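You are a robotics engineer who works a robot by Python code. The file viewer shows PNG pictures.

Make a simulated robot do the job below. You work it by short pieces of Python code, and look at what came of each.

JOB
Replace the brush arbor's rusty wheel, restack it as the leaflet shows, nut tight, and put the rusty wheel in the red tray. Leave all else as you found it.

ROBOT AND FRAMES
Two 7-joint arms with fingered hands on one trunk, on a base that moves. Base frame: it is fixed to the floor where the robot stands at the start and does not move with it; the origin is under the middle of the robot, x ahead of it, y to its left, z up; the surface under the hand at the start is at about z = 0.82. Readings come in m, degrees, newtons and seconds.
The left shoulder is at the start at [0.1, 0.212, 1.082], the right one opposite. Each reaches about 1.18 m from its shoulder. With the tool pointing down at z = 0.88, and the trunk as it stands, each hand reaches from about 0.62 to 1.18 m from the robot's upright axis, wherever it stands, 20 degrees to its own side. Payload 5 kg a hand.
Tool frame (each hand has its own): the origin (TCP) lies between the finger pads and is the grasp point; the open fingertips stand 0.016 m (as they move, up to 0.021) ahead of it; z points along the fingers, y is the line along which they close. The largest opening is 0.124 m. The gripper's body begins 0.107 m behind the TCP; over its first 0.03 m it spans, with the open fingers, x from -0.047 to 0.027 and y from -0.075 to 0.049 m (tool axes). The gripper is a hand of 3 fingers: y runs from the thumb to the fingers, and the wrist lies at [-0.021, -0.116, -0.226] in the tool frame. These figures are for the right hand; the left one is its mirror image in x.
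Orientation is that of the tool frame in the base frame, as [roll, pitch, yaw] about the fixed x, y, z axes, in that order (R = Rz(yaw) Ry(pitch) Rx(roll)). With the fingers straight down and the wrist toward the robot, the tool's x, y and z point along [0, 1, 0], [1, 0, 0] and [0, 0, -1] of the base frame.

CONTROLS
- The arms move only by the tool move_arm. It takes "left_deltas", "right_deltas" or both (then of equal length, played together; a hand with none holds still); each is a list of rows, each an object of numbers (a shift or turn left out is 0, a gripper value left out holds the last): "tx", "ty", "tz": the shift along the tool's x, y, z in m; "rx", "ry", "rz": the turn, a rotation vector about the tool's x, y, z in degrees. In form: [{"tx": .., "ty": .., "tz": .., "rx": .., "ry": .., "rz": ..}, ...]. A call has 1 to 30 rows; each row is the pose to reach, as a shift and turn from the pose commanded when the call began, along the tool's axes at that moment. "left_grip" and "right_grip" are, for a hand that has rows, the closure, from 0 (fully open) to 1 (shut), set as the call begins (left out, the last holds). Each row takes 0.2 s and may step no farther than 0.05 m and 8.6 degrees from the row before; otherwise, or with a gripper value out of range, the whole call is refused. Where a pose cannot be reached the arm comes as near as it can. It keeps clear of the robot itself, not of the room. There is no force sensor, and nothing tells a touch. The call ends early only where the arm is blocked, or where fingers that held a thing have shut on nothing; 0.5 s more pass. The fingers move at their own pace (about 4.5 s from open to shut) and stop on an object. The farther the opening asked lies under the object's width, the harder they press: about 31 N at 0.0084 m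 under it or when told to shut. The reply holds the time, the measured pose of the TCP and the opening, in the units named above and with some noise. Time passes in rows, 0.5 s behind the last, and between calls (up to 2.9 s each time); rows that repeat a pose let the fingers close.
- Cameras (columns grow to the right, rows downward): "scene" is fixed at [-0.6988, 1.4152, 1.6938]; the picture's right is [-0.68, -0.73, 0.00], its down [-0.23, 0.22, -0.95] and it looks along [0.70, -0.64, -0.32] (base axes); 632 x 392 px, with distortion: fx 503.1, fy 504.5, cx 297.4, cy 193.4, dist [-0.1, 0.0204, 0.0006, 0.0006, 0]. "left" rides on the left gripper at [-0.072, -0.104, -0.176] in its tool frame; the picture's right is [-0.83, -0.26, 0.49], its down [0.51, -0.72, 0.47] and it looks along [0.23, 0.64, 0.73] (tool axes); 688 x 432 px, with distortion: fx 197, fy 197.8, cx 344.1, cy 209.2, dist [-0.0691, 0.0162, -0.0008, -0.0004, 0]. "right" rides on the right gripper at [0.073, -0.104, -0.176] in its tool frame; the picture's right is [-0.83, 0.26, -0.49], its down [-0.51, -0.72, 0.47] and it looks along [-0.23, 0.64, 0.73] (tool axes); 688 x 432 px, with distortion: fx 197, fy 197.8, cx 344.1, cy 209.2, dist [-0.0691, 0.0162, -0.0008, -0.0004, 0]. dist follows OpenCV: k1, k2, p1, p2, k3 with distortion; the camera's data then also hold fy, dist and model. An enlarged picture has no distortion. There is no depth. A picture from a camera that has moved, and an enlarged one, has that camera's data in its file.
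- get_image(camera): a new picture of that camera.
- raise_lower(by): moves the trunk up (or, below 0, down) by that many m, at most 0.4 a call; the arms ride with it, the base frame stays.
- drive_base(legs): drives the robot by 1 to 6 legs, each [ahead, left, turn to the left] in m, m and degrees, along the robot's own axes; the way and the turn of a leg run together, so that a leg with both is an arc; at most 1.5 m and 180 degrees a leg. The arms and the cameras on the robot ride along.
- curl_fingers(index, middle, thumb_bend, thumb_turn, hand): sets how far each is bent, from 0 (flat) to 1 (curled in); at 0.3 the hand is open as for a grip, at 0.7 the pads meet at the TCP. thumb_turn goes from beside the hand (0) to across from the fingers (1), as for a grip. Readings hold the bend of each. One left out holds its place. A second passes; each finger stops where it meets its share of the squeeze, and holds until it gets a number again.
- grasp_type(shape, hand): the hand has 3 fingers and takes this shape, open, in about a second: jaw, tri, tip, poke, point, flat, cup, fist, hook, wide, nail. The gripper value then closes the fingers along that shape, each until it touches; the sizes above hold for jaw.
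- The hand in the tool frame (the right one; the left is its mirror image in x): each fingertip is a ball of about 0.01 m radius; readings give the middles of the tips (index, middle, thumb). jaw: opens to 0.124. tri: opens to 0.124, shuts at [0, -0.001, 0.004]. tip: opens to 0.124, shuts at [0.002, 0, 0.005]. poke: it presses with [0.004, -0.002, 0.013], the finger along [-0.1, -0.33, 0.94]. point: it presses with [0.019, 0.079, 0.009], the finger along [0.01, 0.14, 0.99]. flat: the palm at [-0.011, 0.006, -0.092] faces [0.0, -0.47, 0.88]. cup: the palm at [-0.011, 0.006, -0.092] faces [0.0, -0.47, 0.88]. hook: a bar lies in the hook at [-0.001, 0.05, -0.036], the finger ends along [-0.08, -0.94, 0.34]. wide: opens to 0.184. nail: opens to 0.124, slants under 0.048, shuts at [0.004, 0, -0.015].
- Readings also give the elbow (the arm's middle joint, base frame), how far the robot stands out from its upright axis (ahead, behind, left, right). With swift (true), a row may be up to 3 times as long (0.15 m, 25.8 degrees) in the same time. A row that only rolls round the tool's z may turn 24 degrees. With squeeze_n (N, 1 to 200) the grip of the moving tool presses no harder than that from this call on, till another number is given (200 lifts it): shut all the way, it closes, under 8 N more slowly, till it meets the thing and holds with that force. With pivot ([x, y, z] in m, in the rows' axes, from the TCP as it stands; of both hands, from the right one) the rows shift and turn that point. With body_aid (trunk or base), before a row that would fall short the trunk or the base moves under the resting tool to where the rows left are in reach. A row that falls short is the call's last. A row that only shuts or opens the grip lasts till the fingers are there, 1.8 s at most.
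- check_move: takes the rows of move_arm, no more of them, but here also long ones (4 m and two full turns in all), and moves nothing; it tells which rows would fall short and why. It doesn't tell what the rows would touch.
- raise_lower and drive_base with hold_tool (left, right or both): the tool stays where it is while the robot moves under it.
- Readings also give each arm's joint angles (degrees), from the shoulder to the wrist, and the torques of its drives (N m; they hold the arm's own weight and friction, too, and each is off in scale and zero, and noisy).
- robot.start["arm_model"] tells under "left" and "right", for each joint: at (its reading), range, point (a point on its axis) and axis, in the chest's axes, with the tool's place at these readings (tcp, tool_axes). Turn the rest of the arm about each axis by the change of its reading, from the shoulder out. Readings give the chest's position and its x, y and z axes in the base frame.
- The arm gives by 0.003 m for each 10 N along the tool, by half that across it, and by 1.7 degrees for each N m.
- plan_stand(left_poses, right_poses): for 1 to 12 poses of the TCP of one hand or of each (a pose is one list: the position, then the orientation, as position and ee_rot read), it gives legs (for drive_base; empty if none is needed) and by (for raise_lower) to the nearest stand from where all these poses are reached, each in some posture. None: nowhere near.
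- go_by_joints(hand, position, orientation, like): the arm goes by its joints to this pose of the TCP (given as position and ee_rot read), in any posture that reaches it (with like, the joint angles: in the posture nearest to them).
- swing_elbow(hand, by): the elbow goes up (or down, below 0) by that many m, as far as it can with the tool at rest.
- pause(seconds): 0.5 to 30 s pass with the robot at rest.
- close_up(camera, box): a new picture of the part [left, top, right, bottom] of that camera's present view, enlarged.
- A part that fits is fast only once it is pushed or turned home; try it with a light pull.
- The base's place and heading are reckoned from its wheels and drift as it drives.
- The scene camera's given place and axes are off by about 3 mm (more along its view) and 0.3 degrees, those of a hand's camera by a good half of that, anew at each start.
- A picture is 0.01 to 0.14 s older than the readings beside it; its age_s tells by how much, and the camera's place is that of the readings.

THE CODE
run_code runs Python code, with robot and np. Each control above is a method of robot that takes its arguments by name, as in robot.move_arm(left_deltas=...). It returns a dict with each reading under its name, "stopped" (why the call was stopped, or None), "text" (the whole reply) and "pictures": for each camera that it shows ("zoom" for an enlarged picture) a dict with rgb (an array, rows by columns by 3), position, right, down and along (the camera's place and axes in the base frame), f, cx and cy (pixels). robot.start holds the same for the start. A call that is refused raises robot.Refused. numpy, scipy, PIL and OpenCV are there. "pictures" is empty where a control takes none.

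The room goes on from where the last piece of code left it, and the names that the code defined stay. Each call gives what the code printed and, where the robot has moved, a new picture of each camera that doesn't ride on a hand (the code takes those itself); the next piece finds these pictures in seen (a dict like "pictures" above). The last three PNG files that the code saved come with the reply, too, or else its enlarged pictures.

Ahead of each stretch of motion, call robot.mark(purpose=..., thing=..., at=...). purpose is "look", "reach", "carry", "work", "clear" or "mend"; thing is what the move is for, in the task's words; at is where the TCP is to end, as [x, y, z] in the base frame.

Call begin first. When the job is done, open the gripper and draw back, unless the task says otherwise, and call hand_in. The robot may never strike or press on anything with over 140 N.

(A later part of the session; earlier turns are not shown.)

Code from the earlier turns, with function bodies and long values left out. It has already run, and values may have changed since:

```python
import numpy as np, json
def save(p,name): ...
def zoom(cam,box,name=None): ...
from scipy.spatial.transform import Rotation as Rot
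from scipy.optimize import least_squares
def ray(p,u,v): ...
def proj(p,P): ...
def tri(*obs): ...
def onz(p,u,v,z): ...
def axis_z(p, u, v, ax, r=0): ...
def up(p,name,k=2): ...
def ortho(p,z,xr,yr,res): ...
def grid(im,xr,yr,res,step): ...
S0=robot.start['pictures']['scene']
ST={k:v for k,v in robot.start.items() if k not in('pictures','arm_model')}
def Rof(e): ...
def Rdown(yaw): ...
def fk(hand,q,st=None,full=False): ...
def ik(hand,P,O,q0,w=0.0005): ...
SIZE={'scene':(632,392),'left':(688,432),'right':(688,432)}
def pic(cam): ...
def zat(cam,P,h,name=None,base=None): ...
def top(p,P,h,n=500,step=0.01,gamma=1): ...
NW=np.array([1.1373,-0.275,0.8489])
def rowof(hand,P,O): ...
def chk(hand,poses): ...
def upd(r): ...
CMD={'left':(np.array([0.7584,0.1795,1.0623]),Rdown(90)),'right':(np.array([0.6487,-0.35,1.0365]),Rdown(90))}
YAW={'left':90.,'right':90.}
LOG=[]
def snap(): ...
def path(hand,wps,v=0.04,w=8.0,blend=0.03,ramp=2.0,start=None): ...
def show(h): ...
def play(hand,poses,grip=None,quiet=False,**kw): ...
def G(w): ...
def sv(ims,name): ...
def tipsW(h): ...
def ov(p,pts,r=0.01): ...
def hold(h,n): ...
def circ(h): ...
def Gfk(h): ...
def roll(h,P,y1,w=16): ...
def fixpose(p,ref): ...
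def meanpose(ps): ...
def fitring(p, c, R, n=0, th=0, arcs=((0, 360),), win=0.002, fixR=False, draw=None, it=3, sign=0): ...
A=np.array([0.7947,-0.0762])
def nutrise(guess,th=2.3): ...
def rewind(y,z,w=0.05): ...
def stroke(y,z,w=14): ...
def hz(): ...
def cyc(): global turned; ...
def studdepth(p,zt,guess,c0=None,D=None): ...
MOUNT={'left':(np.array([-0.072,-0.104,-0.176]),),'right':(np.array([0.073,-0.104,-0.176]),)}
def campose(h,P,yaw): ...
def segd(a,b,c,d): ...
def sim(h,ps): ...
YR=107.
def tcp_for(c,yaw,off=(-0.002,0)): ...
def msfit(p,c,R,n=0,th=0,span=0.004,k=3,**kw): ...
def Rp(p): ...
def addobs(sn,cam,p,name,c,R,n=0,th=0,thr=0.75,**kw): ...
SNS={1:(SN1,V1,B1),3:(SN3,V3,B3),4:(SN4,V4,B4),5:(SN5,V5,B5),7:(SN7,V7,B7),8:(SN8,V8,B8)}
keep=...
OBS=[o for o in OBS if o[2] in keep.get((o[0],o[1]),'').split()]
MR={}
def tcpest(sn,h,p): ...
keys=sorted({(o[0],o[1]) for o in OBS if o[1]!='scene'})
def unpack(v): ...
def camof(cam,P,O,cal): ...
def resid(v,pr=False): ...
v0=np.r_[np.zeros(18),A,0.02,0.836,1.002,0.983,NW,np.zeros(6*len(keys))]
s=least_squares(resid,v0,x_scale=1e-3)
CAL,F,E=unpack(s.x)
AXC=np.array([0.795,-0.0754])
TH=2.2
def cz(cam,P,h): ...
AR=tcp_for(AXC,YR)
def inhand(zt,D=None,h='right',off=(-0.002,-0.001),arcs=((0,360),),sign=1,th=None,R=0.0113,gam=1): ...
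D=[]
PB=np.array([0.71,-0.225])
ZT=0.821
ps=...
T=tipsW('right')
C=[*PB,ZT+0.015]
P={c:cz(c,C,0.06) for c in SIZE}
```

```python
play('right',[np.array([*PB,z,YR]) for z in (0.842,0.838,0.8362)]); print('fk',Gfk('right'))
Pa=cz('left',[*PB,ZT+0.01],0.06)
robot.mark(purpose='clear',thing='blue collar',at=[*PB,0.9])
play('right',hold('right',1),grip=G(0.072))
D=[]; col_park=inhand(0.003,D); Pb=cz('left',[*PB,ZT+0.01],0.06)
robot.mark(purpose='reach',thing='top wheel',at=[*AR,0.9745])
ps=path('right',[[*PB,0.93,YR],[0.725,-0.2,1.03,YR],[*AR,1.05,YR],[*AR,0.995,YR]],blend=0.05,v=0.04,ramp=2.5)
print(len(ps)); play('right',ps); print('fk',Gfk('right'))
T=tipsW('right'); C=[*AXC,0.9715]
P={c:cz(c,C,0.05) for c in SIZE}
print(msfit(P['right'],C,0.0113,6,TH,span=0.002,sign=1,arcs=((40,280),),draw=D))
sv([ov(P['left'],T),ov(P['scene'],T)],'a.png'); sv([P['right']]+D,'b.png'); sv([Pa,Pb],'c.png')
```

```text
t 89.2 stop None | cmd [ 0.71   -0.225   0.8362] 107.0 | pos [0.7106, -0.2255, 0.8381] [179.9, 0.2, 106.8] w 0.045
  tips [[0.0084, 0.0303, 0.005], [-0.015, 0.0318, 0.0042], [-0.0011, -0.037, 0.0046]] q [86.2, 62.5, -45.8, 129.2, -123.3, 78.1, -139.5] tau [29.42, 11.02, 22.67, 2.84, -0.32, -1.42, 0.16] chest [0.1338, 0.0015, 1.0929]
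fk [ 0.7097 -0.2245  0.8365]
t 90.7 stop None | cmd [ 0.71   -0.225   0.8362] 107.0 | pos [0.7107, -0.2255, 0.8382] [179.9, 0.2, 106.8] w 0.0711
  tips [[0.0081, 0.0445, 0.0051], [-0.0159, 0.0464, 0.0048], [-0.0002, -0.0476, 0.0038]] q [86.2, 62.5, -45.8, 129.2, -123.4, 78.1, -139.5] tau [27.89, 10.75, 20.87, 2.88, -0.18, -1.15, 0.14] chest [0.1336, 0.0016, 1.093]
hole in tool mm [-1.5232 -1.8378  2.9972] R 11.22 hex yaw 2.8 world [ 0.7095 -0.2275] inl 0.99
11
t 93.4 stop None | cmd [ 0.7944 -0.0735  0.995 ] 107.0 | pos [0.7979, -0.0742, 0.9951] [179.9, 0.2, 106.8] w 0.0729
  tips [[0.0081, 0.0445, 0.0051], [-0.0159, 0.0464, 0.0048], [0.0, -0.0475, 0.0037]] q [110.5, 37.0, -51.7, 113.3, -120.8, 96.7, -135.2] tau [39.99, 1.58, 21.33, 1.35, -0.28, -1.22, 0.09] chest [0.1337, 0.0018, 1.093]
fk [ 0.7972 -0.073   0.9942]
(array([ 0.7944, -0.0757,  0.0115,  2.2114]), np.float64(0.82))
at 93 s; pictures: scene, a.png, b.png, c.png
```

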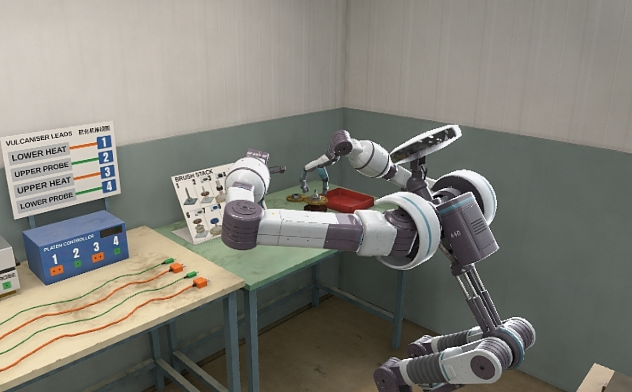

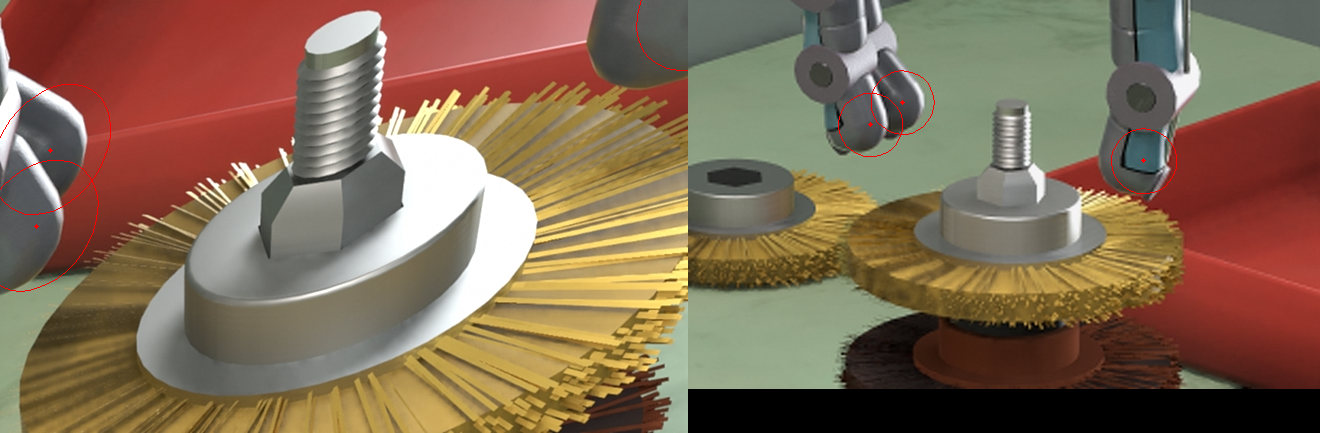

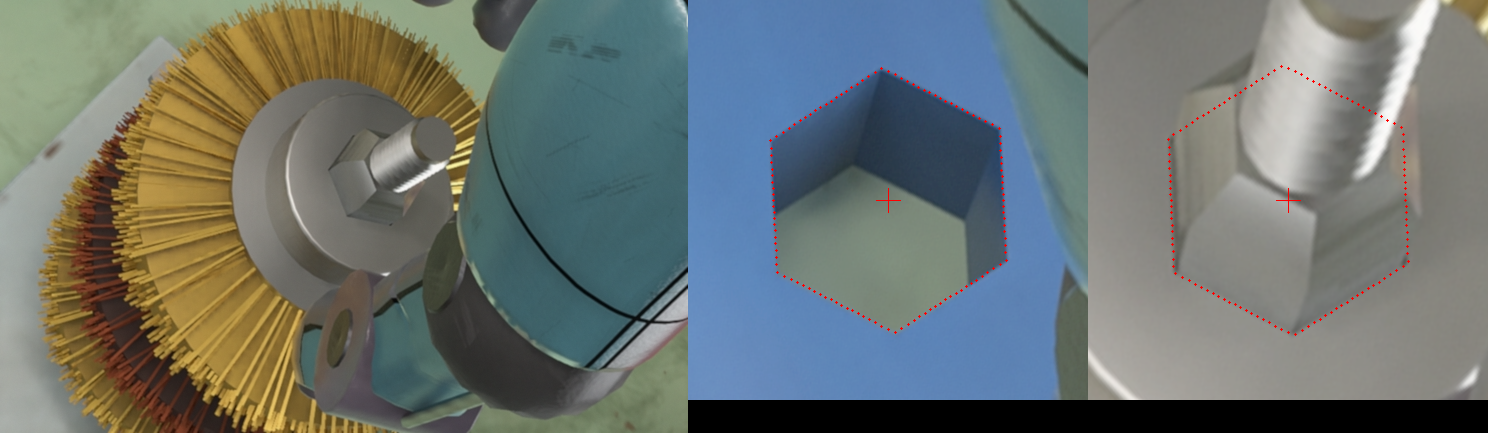

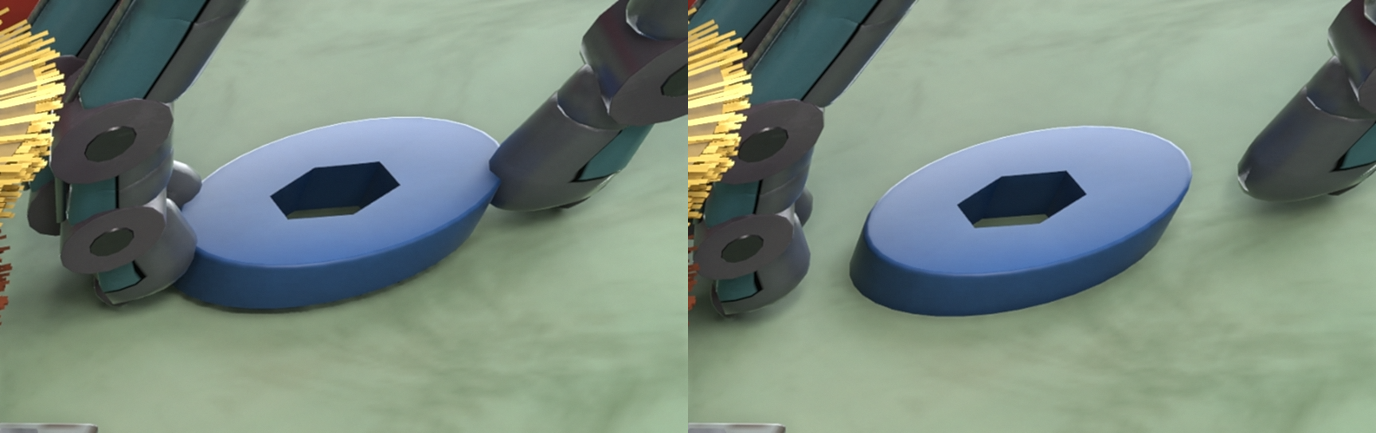

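```python
AR=tcp_for([0.7948,-0.0758],YR)
play('right',path('right',[[*AR,0.9752,YR]],v=0.007),grip=G(0.06)); print('fk',Gfk('right'))
play('right',hold('right',1),grip=1.0,squeeze_n=20); print(circ('right'),'fk',Gfk('right'))
T=tipsW('right'); C=[*AXC,0.9715]
P={c:cz(c,C,0.05) for c in SIZE}
D=[]; ref_w=inhand(0.0035,D,arcs=((40,280),))
sv([ov(P['left'],T),ov(P['scene'],T)],'a.png'); sv([P['right']]+D,'b.png')
```

```text
t 94.6 stop None | cmd [ 0.7942 -0.0739  0.9752] 107.0 | pos [0.7954, -0.0749, 0.9759] [179.9, 0.1, 107.0] w 0.0601
  tips [[0.0089, 0.0384, 0.0052], [-0.0161, 0.0398, 0.0046], [-0.0005, -0.0418, 0.003]] q [108.9, 37.7, -52.3, 114.4, -122.0, 95.4, -134.7] tau [38.79, 2.31, 19.29, 0.95, -0.18, -1.12, 0.21] chest [0.1334, 0.0016, 1.093]
fk [ 0.7949 -0.0732  0.9758]
t 96.4 stop None | cmd [ 0.7942 -0.0739  0.9752] 107.0 | pos [0.7951, -0.0749, 0.9761] [-180.0, 0.0, 107.0] w 0.0324
  tips [[0.0096, 0.0246, 0.0046], [-0.0158, 0.0234, 0.0059], [-0.0004, -0.0322, 0.0034]] q [108.9, 37.6, -52.3, 114.4, -121.9, 95.5, -134.7] tau [37.65, 1.98, 19.3, 1.33, -0.25, -1.0, 0.06] chest [0.1333, 0.0016, 1.093]
(array([-0.0018, -0.0027]), np.float64(0.029568928195421805)) fk [ 0.7941 -0.0723  0.9756]
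hole in tool mm [-0.2484 -0.7449  3.4981] R 11.22 hex yaw 2.8 world [ 0.7942 -0.0751] inl 0.87
at 96 s; pictures: scene, a.png, b.png
```

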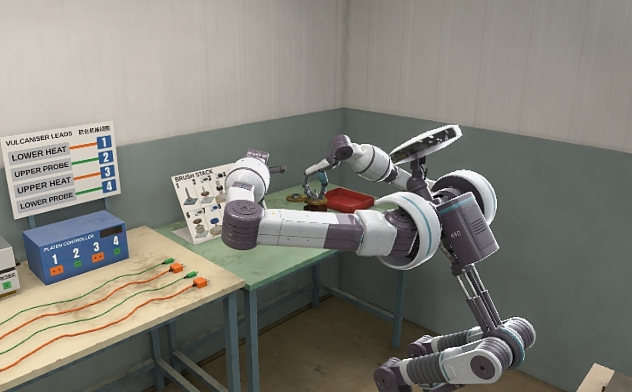

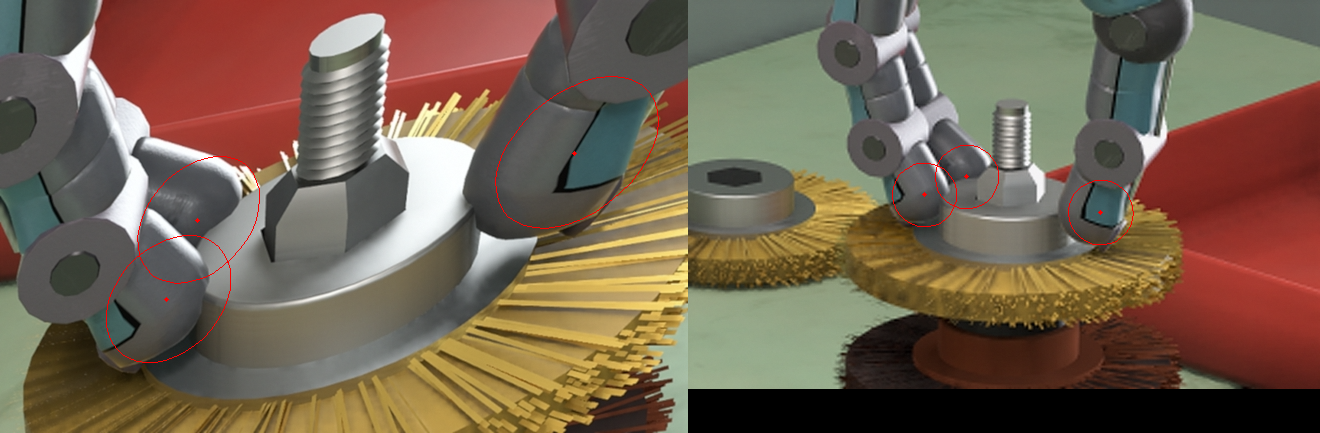

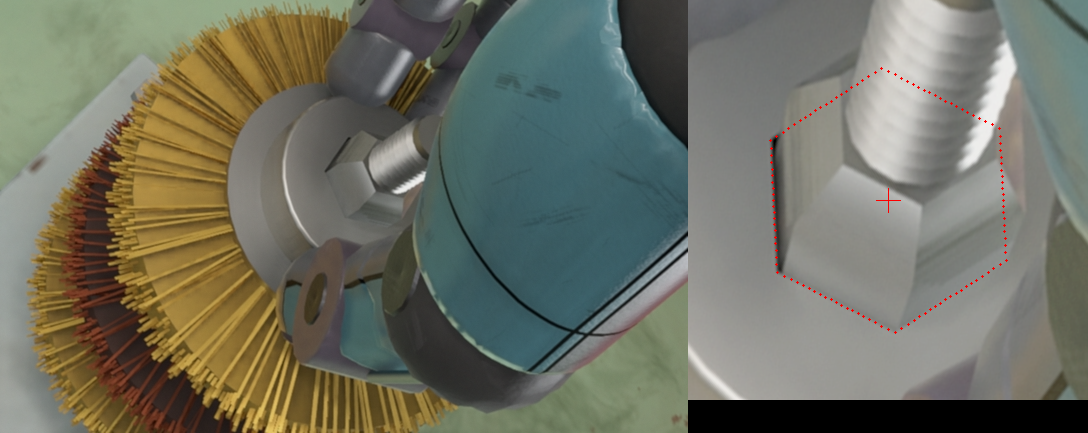

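```python
PW=np.array([0.845,-0.225])
robot.mark(purpose='carry',thing='top wheel',at=[*PW,0.848])
play('right',path('right',[[*AR,1.045,YR]],v=0.009,ramp=2.5)); print('fk',Gfk('right'))
D=[]; t,x=inhand(0.0035,D)
C=[*AXC,1.025]; P={c:cz(c,C,0.06) for c in SIZE}
sv([P['left'],P['scene']],'a.png'); sv([P['right']]+D,'b.png')
if np.linalg.norm(t-ref_w[0])<0.002 and ST['right_width']>0.029:
    ps=path('right',[[*AR,1.065,YR],[0.84,-0.222,1.05,YR],[*PW,0.93,YR],[*PW,0.862,YR]],blend=0.05,v=0.035,ramp=3)
    ps+=[np.array([*PW,z,YR]) for z in (0.855,0.8505,0.848,0.847)]
    play('right',ps); print('fk',Gfk('right')); inhand(0.0035,D)
    sv([cz('right',[*PW,0.83],0.07),D[-1]],'c.png')
```

```text
t 98.7 stop None | cmd [ 0.7942 -0.0739  1.045 ] 107.0 | pos [0.7951, -0.0735, 1.0441] [-179.9, 0.0, 106.8] w 0.0324
  tips [[0.0086, 0.0244, 0.004], [-0.0159, 0.0236, 0.0049], [-0.0004, -0.0322, 0.0034]] q [114.4, 35.5, -49.9, 111.6, -117.9, 100.1, -135.5] tau [42.78, 0.88, 22.62, 0.61, -0.44, -1.34, 0.12] chest [0.1339, 0.0017, 1.0934]
fk [ 0.7941 -0.0721  1.0439]
hole in tool mm [-0.2322 -0.7704  3.498 ] R 11.28 hex yaw 2.0 world [ 0.7945 -0.0742] inl 0.97
t 102.0 stop None | cmd [ 0.845 -0.225  0.847] 107.0 | pos [0.8465, -0.2256, 0.8512] [-180.0, 0.0, 106.8] w 0.0324
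  tips [[0.0086, 0.0244, 0.004], [-0.0165, 0.0239, 0.0051], [-0.0004, -0.0322, 0.0034]] q [94.3, 51.0, -48.5, 108.8, -123.0, 78.0, -150.3] tau [35.31, 7.17, 19.89, 3.38, 0.06, -1.18, 0.11] chest [0.1332, 0.0017, 1.0932]
fk [ 0.8449 -0.2233  0.8497]
hole in tool mm [-0.7392 -0.657   3.5006] R 11.3 hex yaw 2.8 world [ 0.8453 -0.2264] inl 1.0
at 102 s; pictures: scene, a.png, b.png, c.png
```

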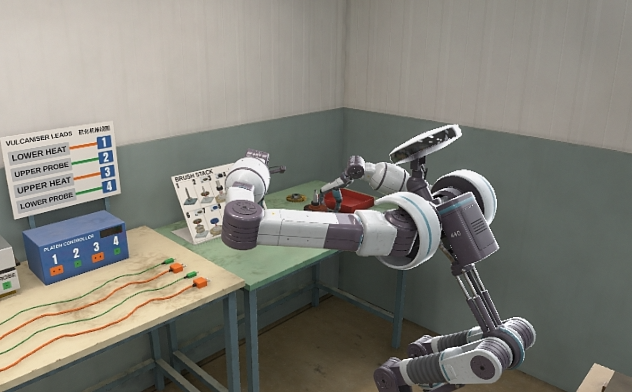

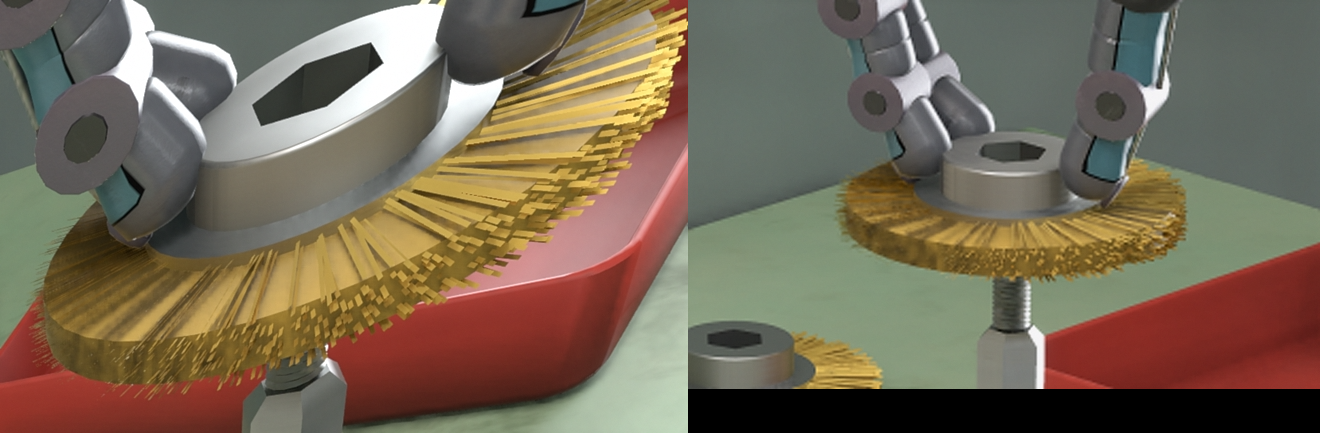

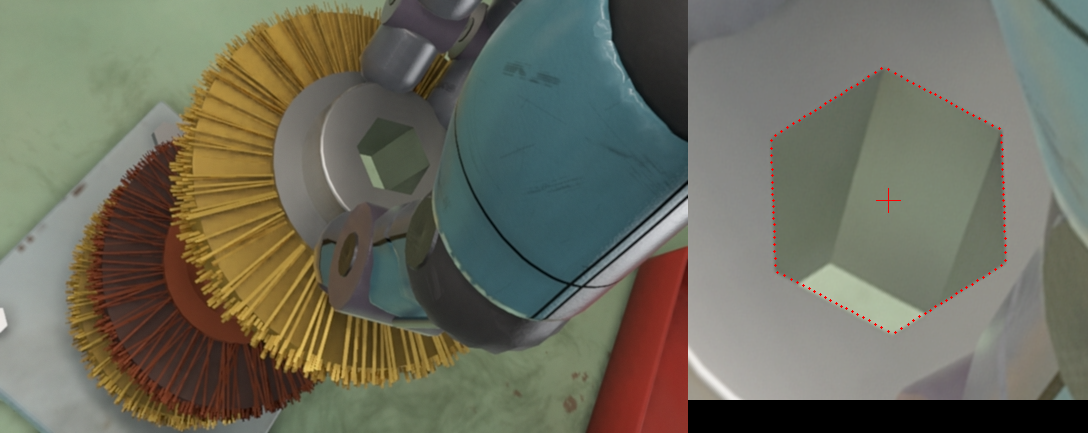

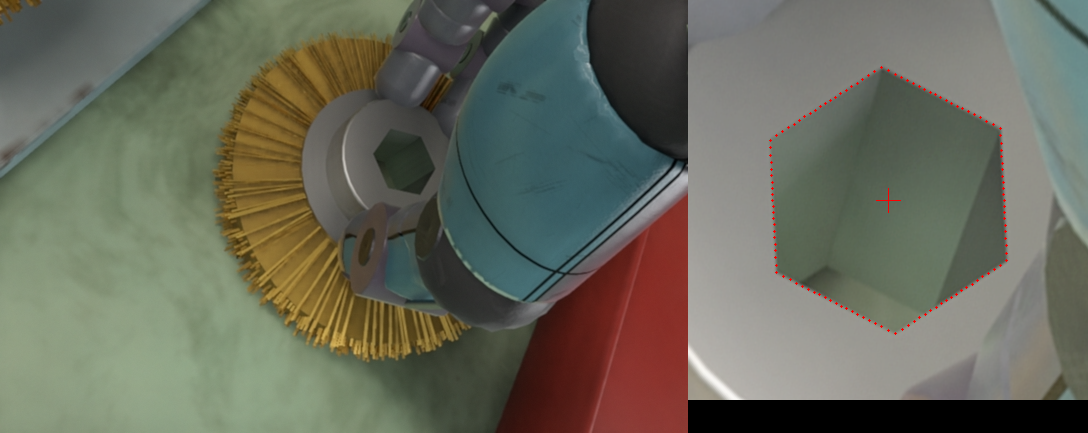

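```python
robot.mark(purpose='clear',thing='top wheel',at=[*PW,0.93])
play('right',hold('right',1),grip=G(0.058))
D=[]; w_park=inhand(0.002,D)
robot.mark(purpose='reach',thing='upper black spacer',at=[*AR,0.949])
ps=path('right',[[*PW,0.95,YR],[0.83,-0.19,1.04,YR],[*AR,1.055,YR],[*AR,0.985,YR]],blend=0.05,v=0.035,ramp=3)
ps+=[np.array([*AR,z,YR]) for z in (0.976,0.97)]
play('right',ps); print('fk',Gfk('right'))
T=tipsW('right'); C=[*AXC,0.9475]
P={c:cz(c,C,0.05) for c in SIZE}
sv([ov(P['left'],T),ov(P['scene'],T)],'a.png'); sv([P['right']]+D,'b.png'); sv([top(P[c],C,0.03,gamma=0.5) for c in SIZE],'c.png')
```

```text
t 103.7 stop None | cmd [ 0.845 -0.225  0.847] 107.0 | pos [0.8458, -0.2261, 0.849] [179.8, 0.1, 106.9] w 0.0631
  tips [[0.0077, 0.0419, 0.0038], [-0.015, 0.0386, 0.0048], [-0.0001, -0.0437, 0.0029]] q [94.2, 51.1, -48.5, 108.9, -123.2, 77.9, -150.3] tau [35.36, 6.85, 20.06, 2.8, -0.06, -1.16, 0.2] chest [0.1332, 0.0015, 1.0931]
hole in tool mm [ 0.0703 -1.2203  1.9923] R 11.25 hex yaw 2.9 world [ 0.8444 -0.2261] inl 1.0
!! t: 104.5
left_position: [0.801, 0.2401, 0.9915]
left_ee_rot: [179.8, 0.1, 60.0]
left_width: 0.0267
left_shape: jaw
left_bend: [0.6, 0.63, 0.61, 1.0]
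left_fingertips: [[-0.0078, 0.0262, 0.0051], [0.016, 0.0214, 0.0043], [0.0003, -0.024, 0.0028]]
left_joint angles: [141.8, 62.4, -92.3, 110.2, 88.5, -63.0, 20.7]
left_joint torques: [33.13, -4.05, 17.97, -3.82, -0.56, 1.57, 0.11]
left_elbow: [0.3936, 0.6189, 1.1447]
right_position: [0.8438, -0.225, 0.8727]
right_ee_rot: [-180.0, 0.1, 106.9]
right_width: 0.0565
right_shape: jaw
right_bend: [0.51, 0.52, 0.53, 1.0]
right_fingertips: [[0.0077, 0.0389, 0.0051], [-0.015, 0.0386, 0.0048], [0.0001, -0.0411, 0.0047]]
right_joint angles: [96.2, 50.9, -48.0, 109.0, -121.7, 80.0, -150.3]
right_joint torques: [37.34, 7.11, 22.03, 3.05, -0.16, -1.28, 0.25]
right_elbow: [0.4418, -0.5635, 0.9406]
right joints allow a turn about the tool's z of: [330.0, -20.0]
trunk travel left (down, up): [-0.27, 0.293]
robot x, y, heading: [0.0497, 0.0005, -0.0]
stands out: [0.881, 0.298, 0.701, 0.662]
chest position: [0.1333, 0.0018, 1.0931]
chest axes: [[0.805, 0.0007, -0.5933], [-0.001, 1.0, -0.0002], [0.5933, 0.0008, 0.805]]
stopped in row 2 (right hand): the held thing left the tool; the commanded pose is now the measured one
t 104.5 stop stopped in row 2 (right hand): the held thing left the tool; the commanded pose is now the measured one | cmd [ 0.7942 -0.0739  0.97  ] 107.0 | pos [0.8438, -0.225, 0.8727] [-180.0, 0.1, 106.9] w 0.0565
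  tips [[0.0077, 0.0389, 0.0051], [-0.015, 0.0386, 0.0048], [0.0001, -0.0411, 0.0047]] q [96.2, 50.9, -48.0, 109.0, -121.7, 80.0, -150.3] tau [37.34, 7.11, 22.03, 3.05, -0.16, -1.28, 0.25] chest [0.1333, 0.0018, 1.0931]
fk [ 0.8437 -0.2236  0.8729]
at 105 s; pictures: scene, a.png, b.png, c.png
```

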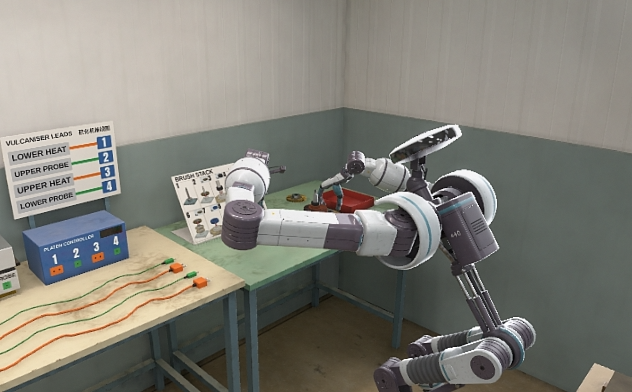

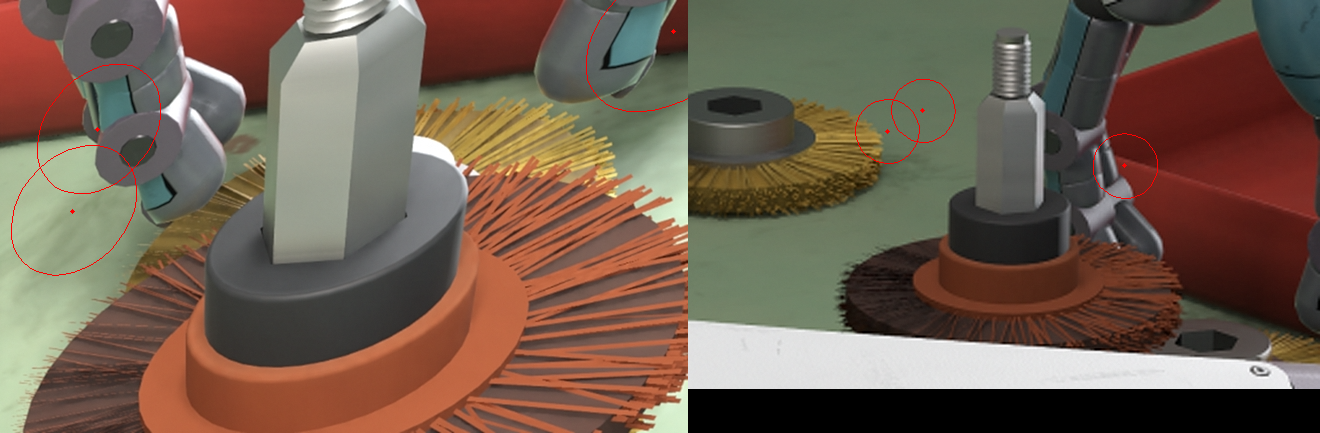

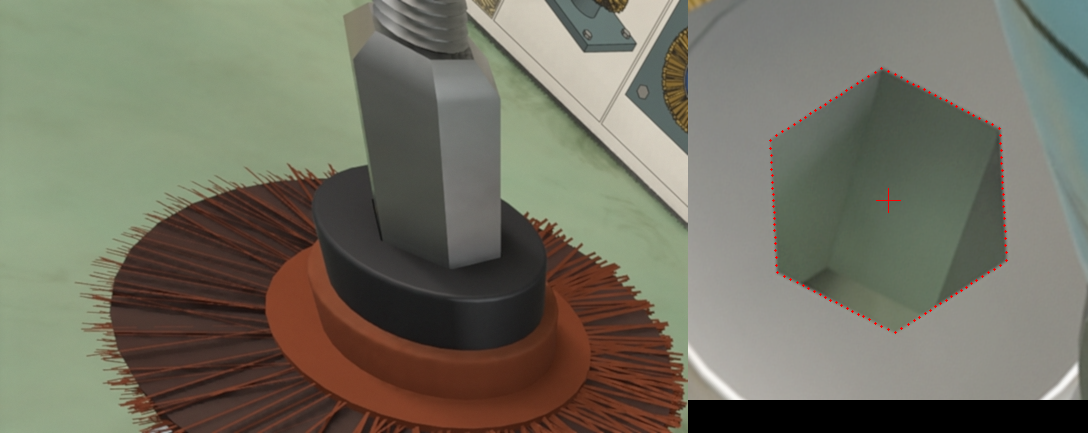

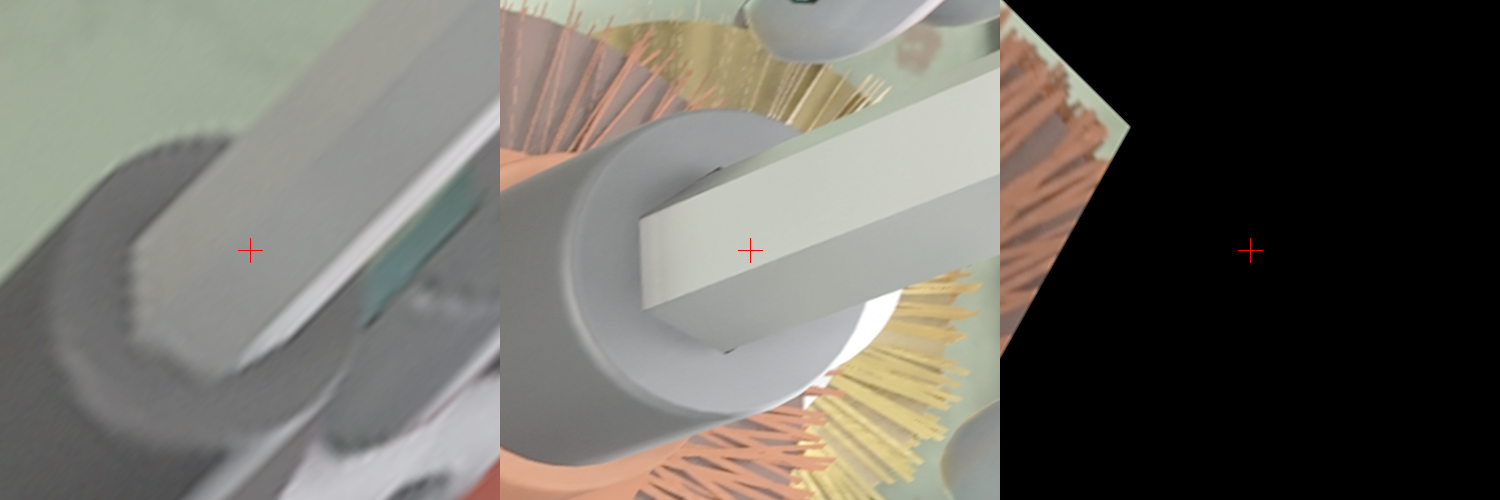

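```python
def resync(h):
    off=np.array([0,-0.001,0.0003]) if h=='right' else np.array([0,0,-0.001])
    CMD[h]=((np.array(ST[h+'_position'])+Gfk(h)+off)/2,Rof(ST[h+'_ee_rot'])); y=ST[h+'_ee_rot'][2]
    YAW[h]=y
_play=play
def play(hand,poses,grip=None,quiet=False,**kw):
    r=_play(hand,poses,grip,quiet,**kw)
    if r['stopped']: resync(hand); raise RuntimeError('stopped: '+r['stopped'])
    return r
resync('right'); print(CMD['right'][0])
robot.mark(purpose='reach',thing='upper black spacer',at=[*AR,0.947])
ps=path('right',[[*PW,0.96,YR],[0.83,-0.19,1.04,YR],[*AR,1.055,YR],[*AR,0.985,YR]],blend=0.05,v=0.035,ramp=3)
ps+=[np.array([*AR,z,YR]) for z in (0.976,0.969,0.965)]
play('right',ps); print('fk',Gfk('right'))
T=tipsW('right'); C=[*AXC,0.9452]
P={c:cz(c,C,0.05) for c in SIZE}
sv([ov(P['left'],T),ov(P['scene'],T)],'a.png'); sv([P['right'],cz('scene',[*AXC,1.0],0.1)],'b.png'); sv([top(P[c],C,0.03,gamma=0.5) for c in SIZE],'c.png')
```

```text
[ 0.8437 -0.2248  0.873 ]
t 107.9 stop None | cmd [ 0.7942 -0.0739  0.965 ] 107.0 | pos [0.7955, -0.0741, 0.9636] [-180.0, 0.1, 106.9] w 0.0584
  tips [[0.0077, 0.0389, 0.0051], [-0.015, 0.0386, 0.0048], [0.0001, -0.0401, 0.0034]] q [108.1, 37.8, -52.6, 114.6, -122.7, 94.8, -134.7] tau [40.03, 1.71, 21.3, 1.71, -0.29, -1.03, 0.27] chest [0.1347, 0.0003, 1.0925]
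fk [ 0.7966 -0.0736  0.9651]
at 108 s; pictures: scene, a.png, b.png, c.png
```

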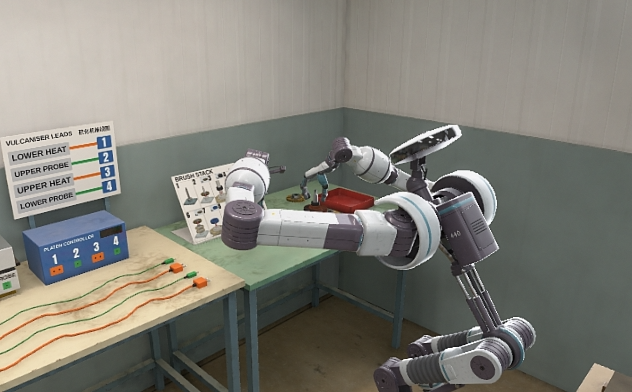

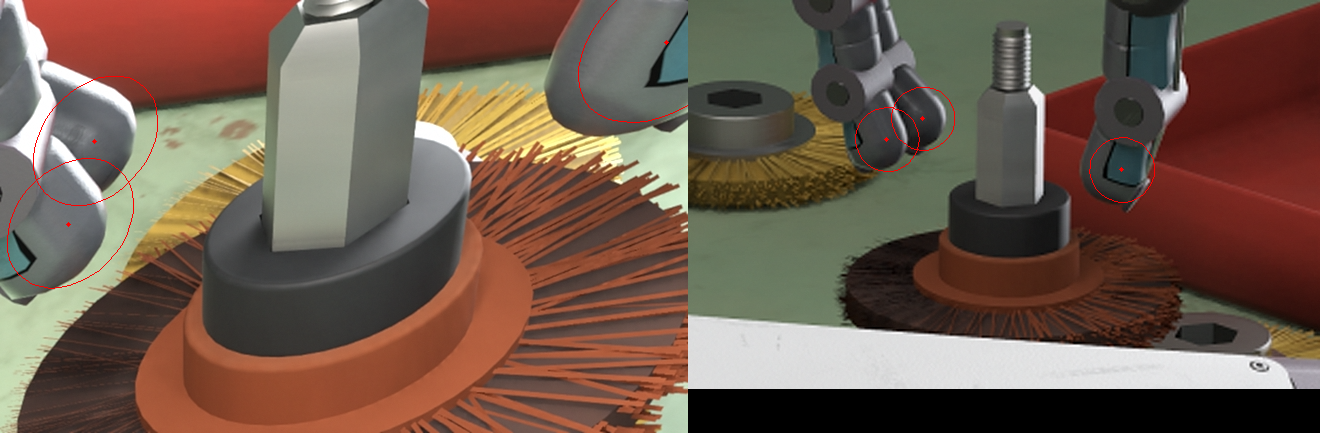

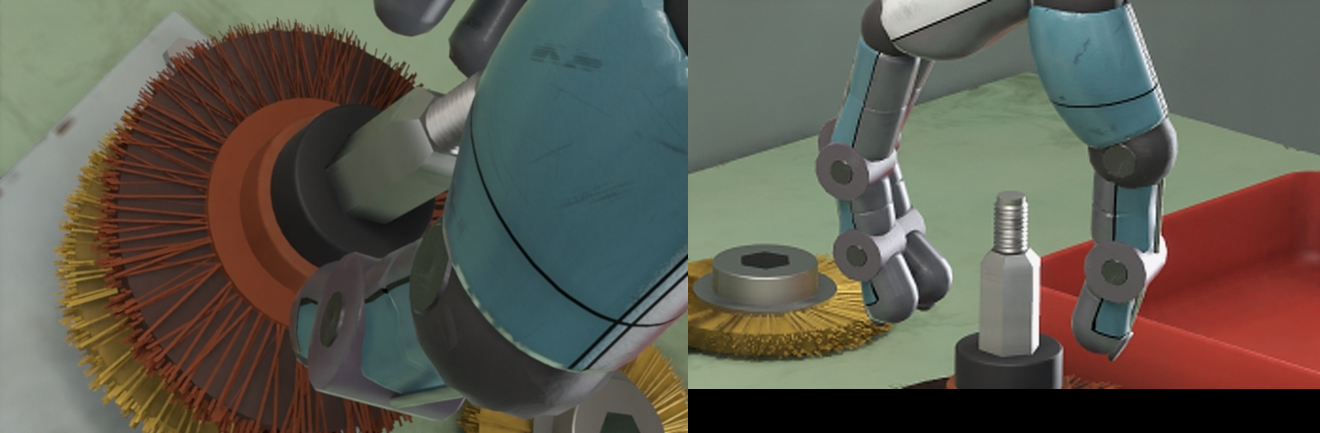

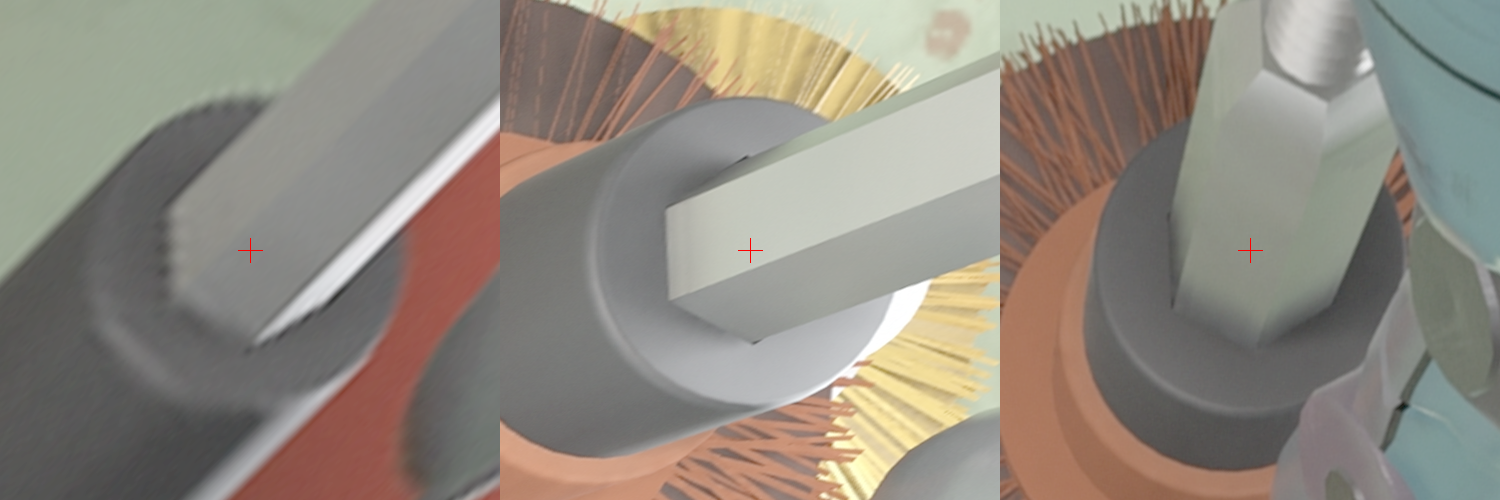

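```python
CMD['right']=(CMD['right'][0]+[0.001,0,-0.0003],CMD['right'][1])
play('right',path('right',[[*AR,0.9465,YR]],v=0.007)); print('fk',Gfk('right'))
play('right',hold('right',1),grip=1.0,squeeze_n=14); print(circ('right'),'fk',Gfk('right'))
T=tipsW('right'); C=[*AXC,0.9452]
sv([ov(cz('left',C,0.05),T),ov(cz('scene',C,0.05),T)],'a.png')
assert 0.022<ST['right_width']<0.04
PS=np.array([0.965,-0.2])
robot.mark(purpose='carry',thing='upper black spacer',at=[*PS,0.837])
play('right',path('right',[[*AR,1.035,YR]],v=0.012,ramp=3)); print('fk',Gfk('right'))
D=[]; ref_s=inhand(0.0015,D,sign=0,gam=0.5)
sv([cz('scene',[*AXC,1.02],0.05)]+D,'b.png')
assert 0.022<ST['right_width']<0.04 and np.linalg.norm(ref_s[0][:2]-[-0.002,-0.001])<0.004
ps=path('right',[[*AR,1.055,YR],[0.94,-0.185,1.04,YR],[*PS,0.93,YR],[*PS,0.853,YR]],blend=0.05,v=0.035,ramp=3)
ps+=[np.array([*PS,z,YR]) for z in (0.845,0.84,0.8375,0.8368)]
play('right',ps); print('fk',Gfk('right')); inhand(0.0015,D,sign=0,gam=0.5)
sv([cz('left',[*PS,0.83],0.06),cz('scene',[*PS,0.83],0.06),D[-1]],'c.png')
```

```text
t 109.0 stop None | cmd [ 0.7942 -0.0739  0.9465] 107.0 | pos [0.7948, -0.0753, 0.9463] [-180.0, 0.1, 106.9] w 0.0584
  tips [[0.0077, 0.0389, 0.0051], [-0.015, 0.0386, 0.0048], [0.0001, -0.0401, 0.0034]] q [106.6, 38.4, -53.3, 115.5, -123.9, 93.6, -134.3] tau [40.42, 2.5, 22.69, 2.4, -0.36, -1.21, 0.18] chest [0.1346, 0.0003, 1.0925]
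fk [ 0.7941 -0.0735  0.9467]
t 111.1 stop None | cmd [ 0.7942 -0.0739  0.9465] 107.0 | pos [0.7952, -0.0752, 0.9464] [179.9, 0.1, 106.9] w 0.0273
  tips [[0.0086, 0.0225, 0.0052], [-0.0146, 0.0221, 0.0048], [0.0001, -0.0278, 0.0043]] q [106.6, 38.4, -53.3, 115.5, -123.9, 93.6, -134.3] tau [39.27, 2.71, 20.78, 2.29, 0.02, -0.76, 0.18] chest [0.1349, 0.0003, 1.0925]
(array([-0.0026, -0.0015]), np.float64(0.026459868787044045)) fk [ 0.7943 -0.0735  0.9465]
t 113.4 stop None | cmd [ 0.7942 -0.0739  1.035 ] 107.0 | pos [0.7946, -0.076, 1.0351] [-180.0, 0.1, 106.9] w 0.027
  tips [[0.0086, 0.0225, 0.0052], [-0.0163, 0.0217, 0.0051], [0.0001, -0.0278, 0.0043]] q [113.8, 36.0, -50.1, 112.1, -118.2, 99.6, -135.4] tau [40.78, 0.93, 20.57, 0.48, -0.21, -1.04, 0.16] chest [0.1347, 0.0003, 1.0926]
fk [ 0.7944 -0.0757  1.0357]
hole in tool mm [-2.2245  0.4876  1.5024] R 11.44 hex yaw 3.5 world [ 0.7956 -0.0775] inl 0.93
t 117.0 stop None | cmd [ 0.965  -0.2     0.8368] 107.0 | pos [0.9655, -0.2006, 0.837] [-180.0, 0.1, 106.9] w 0.027
  tips [[0.0086, 0.0225, 0.0052], [-0.0162, 0.0205, 0.0037], [0.0006, -0.0284, 0.0045]] q [100.9, 39.3, -52.6, 88.0, -124.8, 74.1, -158.5] tau [44.96, 4.1, 21.93, 4.76, -0.02, -1.47, 0.2] chest [0.1335, 0.0006, 1.0935]
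fk [ 0.965  -0.1994  0.8375]
hole in tool mm [-1.8732  0.3545  1.5011] R 11.43 hex yaw 2.5 world [ 0.9666 -0.2023] inl 0.93
at 117 s; pictures: scene, a.png, b.png, c.png
```

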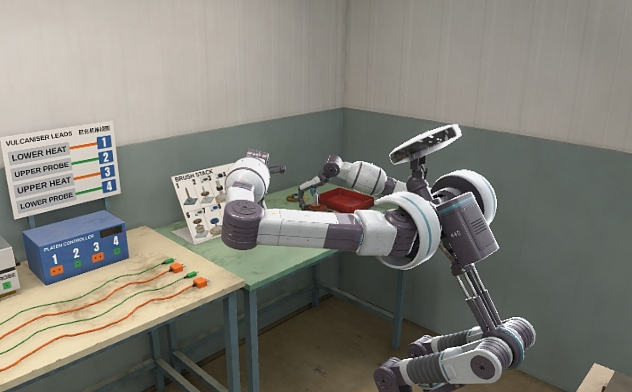

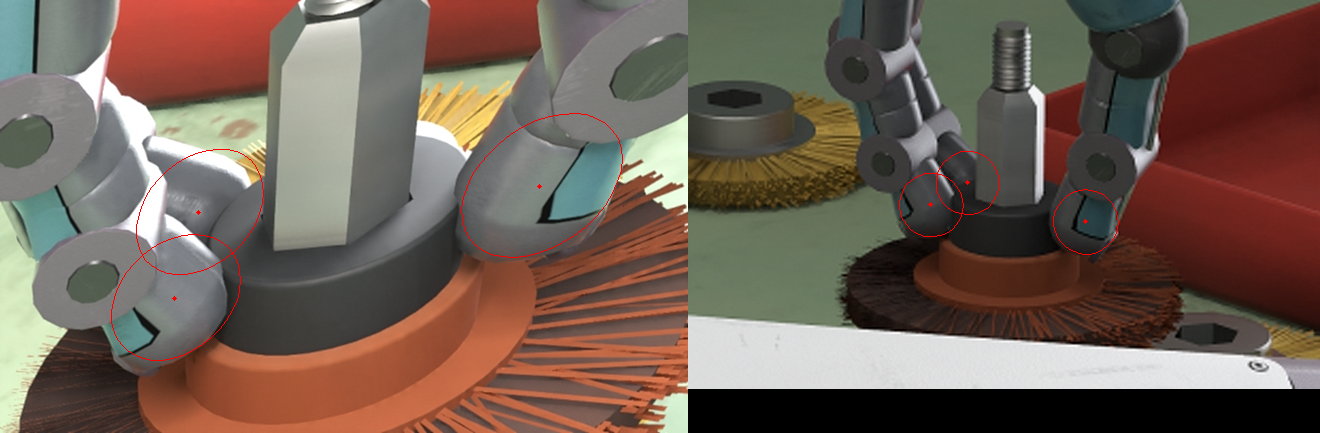

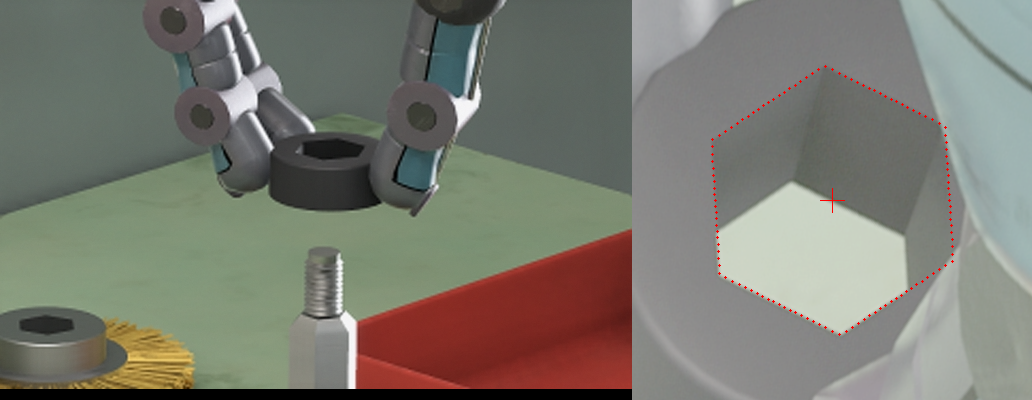

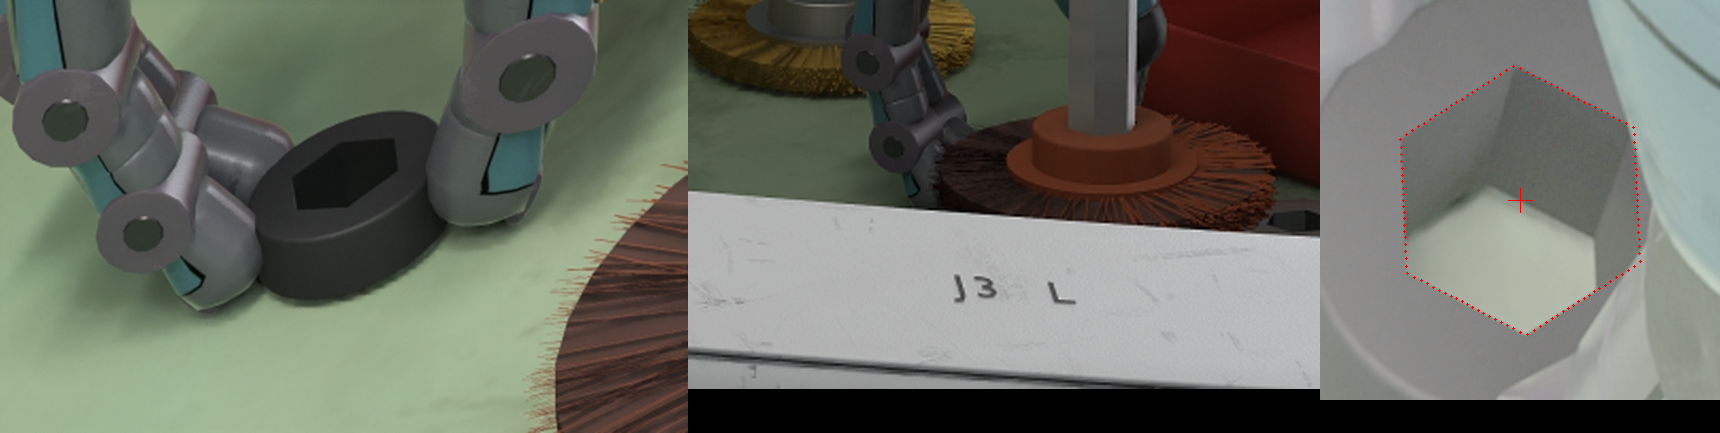

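```python
robot.mark(purpose='clear',thing='upper black spacer',at=[*PS,0.93])
play('right',hold('right',1)+[np.array([*PS,0.8395,YR])],grip=G(0.06))
D=[]; s_park=inhand(0.0045,D,sign=0,gam=0.5)
robot.mark(purpose='reach',thing='rusty wheel',at=[*AR,0.934])
ps=path('right',[[*PS,0.95,YR],[0.92,-0.17,1.045,YR],[*AR,1.055,YR],[*AR,0.97,YR]],blend=0.045,v=0.035,ramp=3)
ps+=[np.array([*AR,z,YR]) for z in (0.959,0.95,0.943,0.938,0.935,0.934)]
play('right',ps); print('fk',Gfk('right'))
T=tipsW('right'); C=[*AXC,0.9308]
P={c:cz(c,C,0.05) for c in SIZE}
sv([ov(P['left'],T),ov(P['scene'],T)],'a.png'); sv([P['right']]+D,'b.png')
pt=cz('right',[0.91,-0.4,0.84],0.17); pl=cz('left',[0.91,-0.4,0.84],0.17)
xr=(0.7,1.1);yr=(-0.6,-0.2)
sv([grid(ortho(p,0.86,xr,yr,0.0008),xr,yr,0.0008,0.05) for p in (pt,pl)],'c.png')
```

```text
t 119.0 stop None | cmd [ 0.965  -0.2     0.8395] 107.0 | pos [0.9662, -0.1999, 0.841] [-180.0, 0.1, 106.9] w 0.0594
  tips [[0.0088, 0.0388, 0.0049], [-0.0158, 0.0392, 0.0045], [-0.0003, -0.0409, 0.0035]] q [101.0, 39.3, -52.6, 88.0, -124.8, 74.3, -158.5] tau [45.03, 4.62, 21.81, 4.95, 0.06, -1.23, 0.16] chest [0.1334, 0.0006, 1.0935]
hole in tool mm [-0.8614 -1.1561  4.4977] R 11.31 hex yaw 2.4 world [ 0.965  -0.2013] inl 0.99
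t 123.6 stop None | cmd [ 0.7942 -0.0739  0.934 ] 107.0 | pos [0.795, -0.0738, 0.9363] [179.9, 0.0, 107.0] w 0.0597
  tips [[0.009, 0.0402, 0.0047], [-0.0158, 0.0392, 0.0045], [-0.0003, -0.0409, 0.0035]] q [105.2, 38.5, -53.2, 115.7, -124.9, 93.0, -134.5] tau [37.24, 2.41, 18.02, 1.14, -0.2, -0.62, 0.06] chest [0.1331, 0.0007, 1.0931]
fk [ 0.7932 -0.0735  0.9355]
at 124 s; pictures: scene, a.png, b.png, c.png
```

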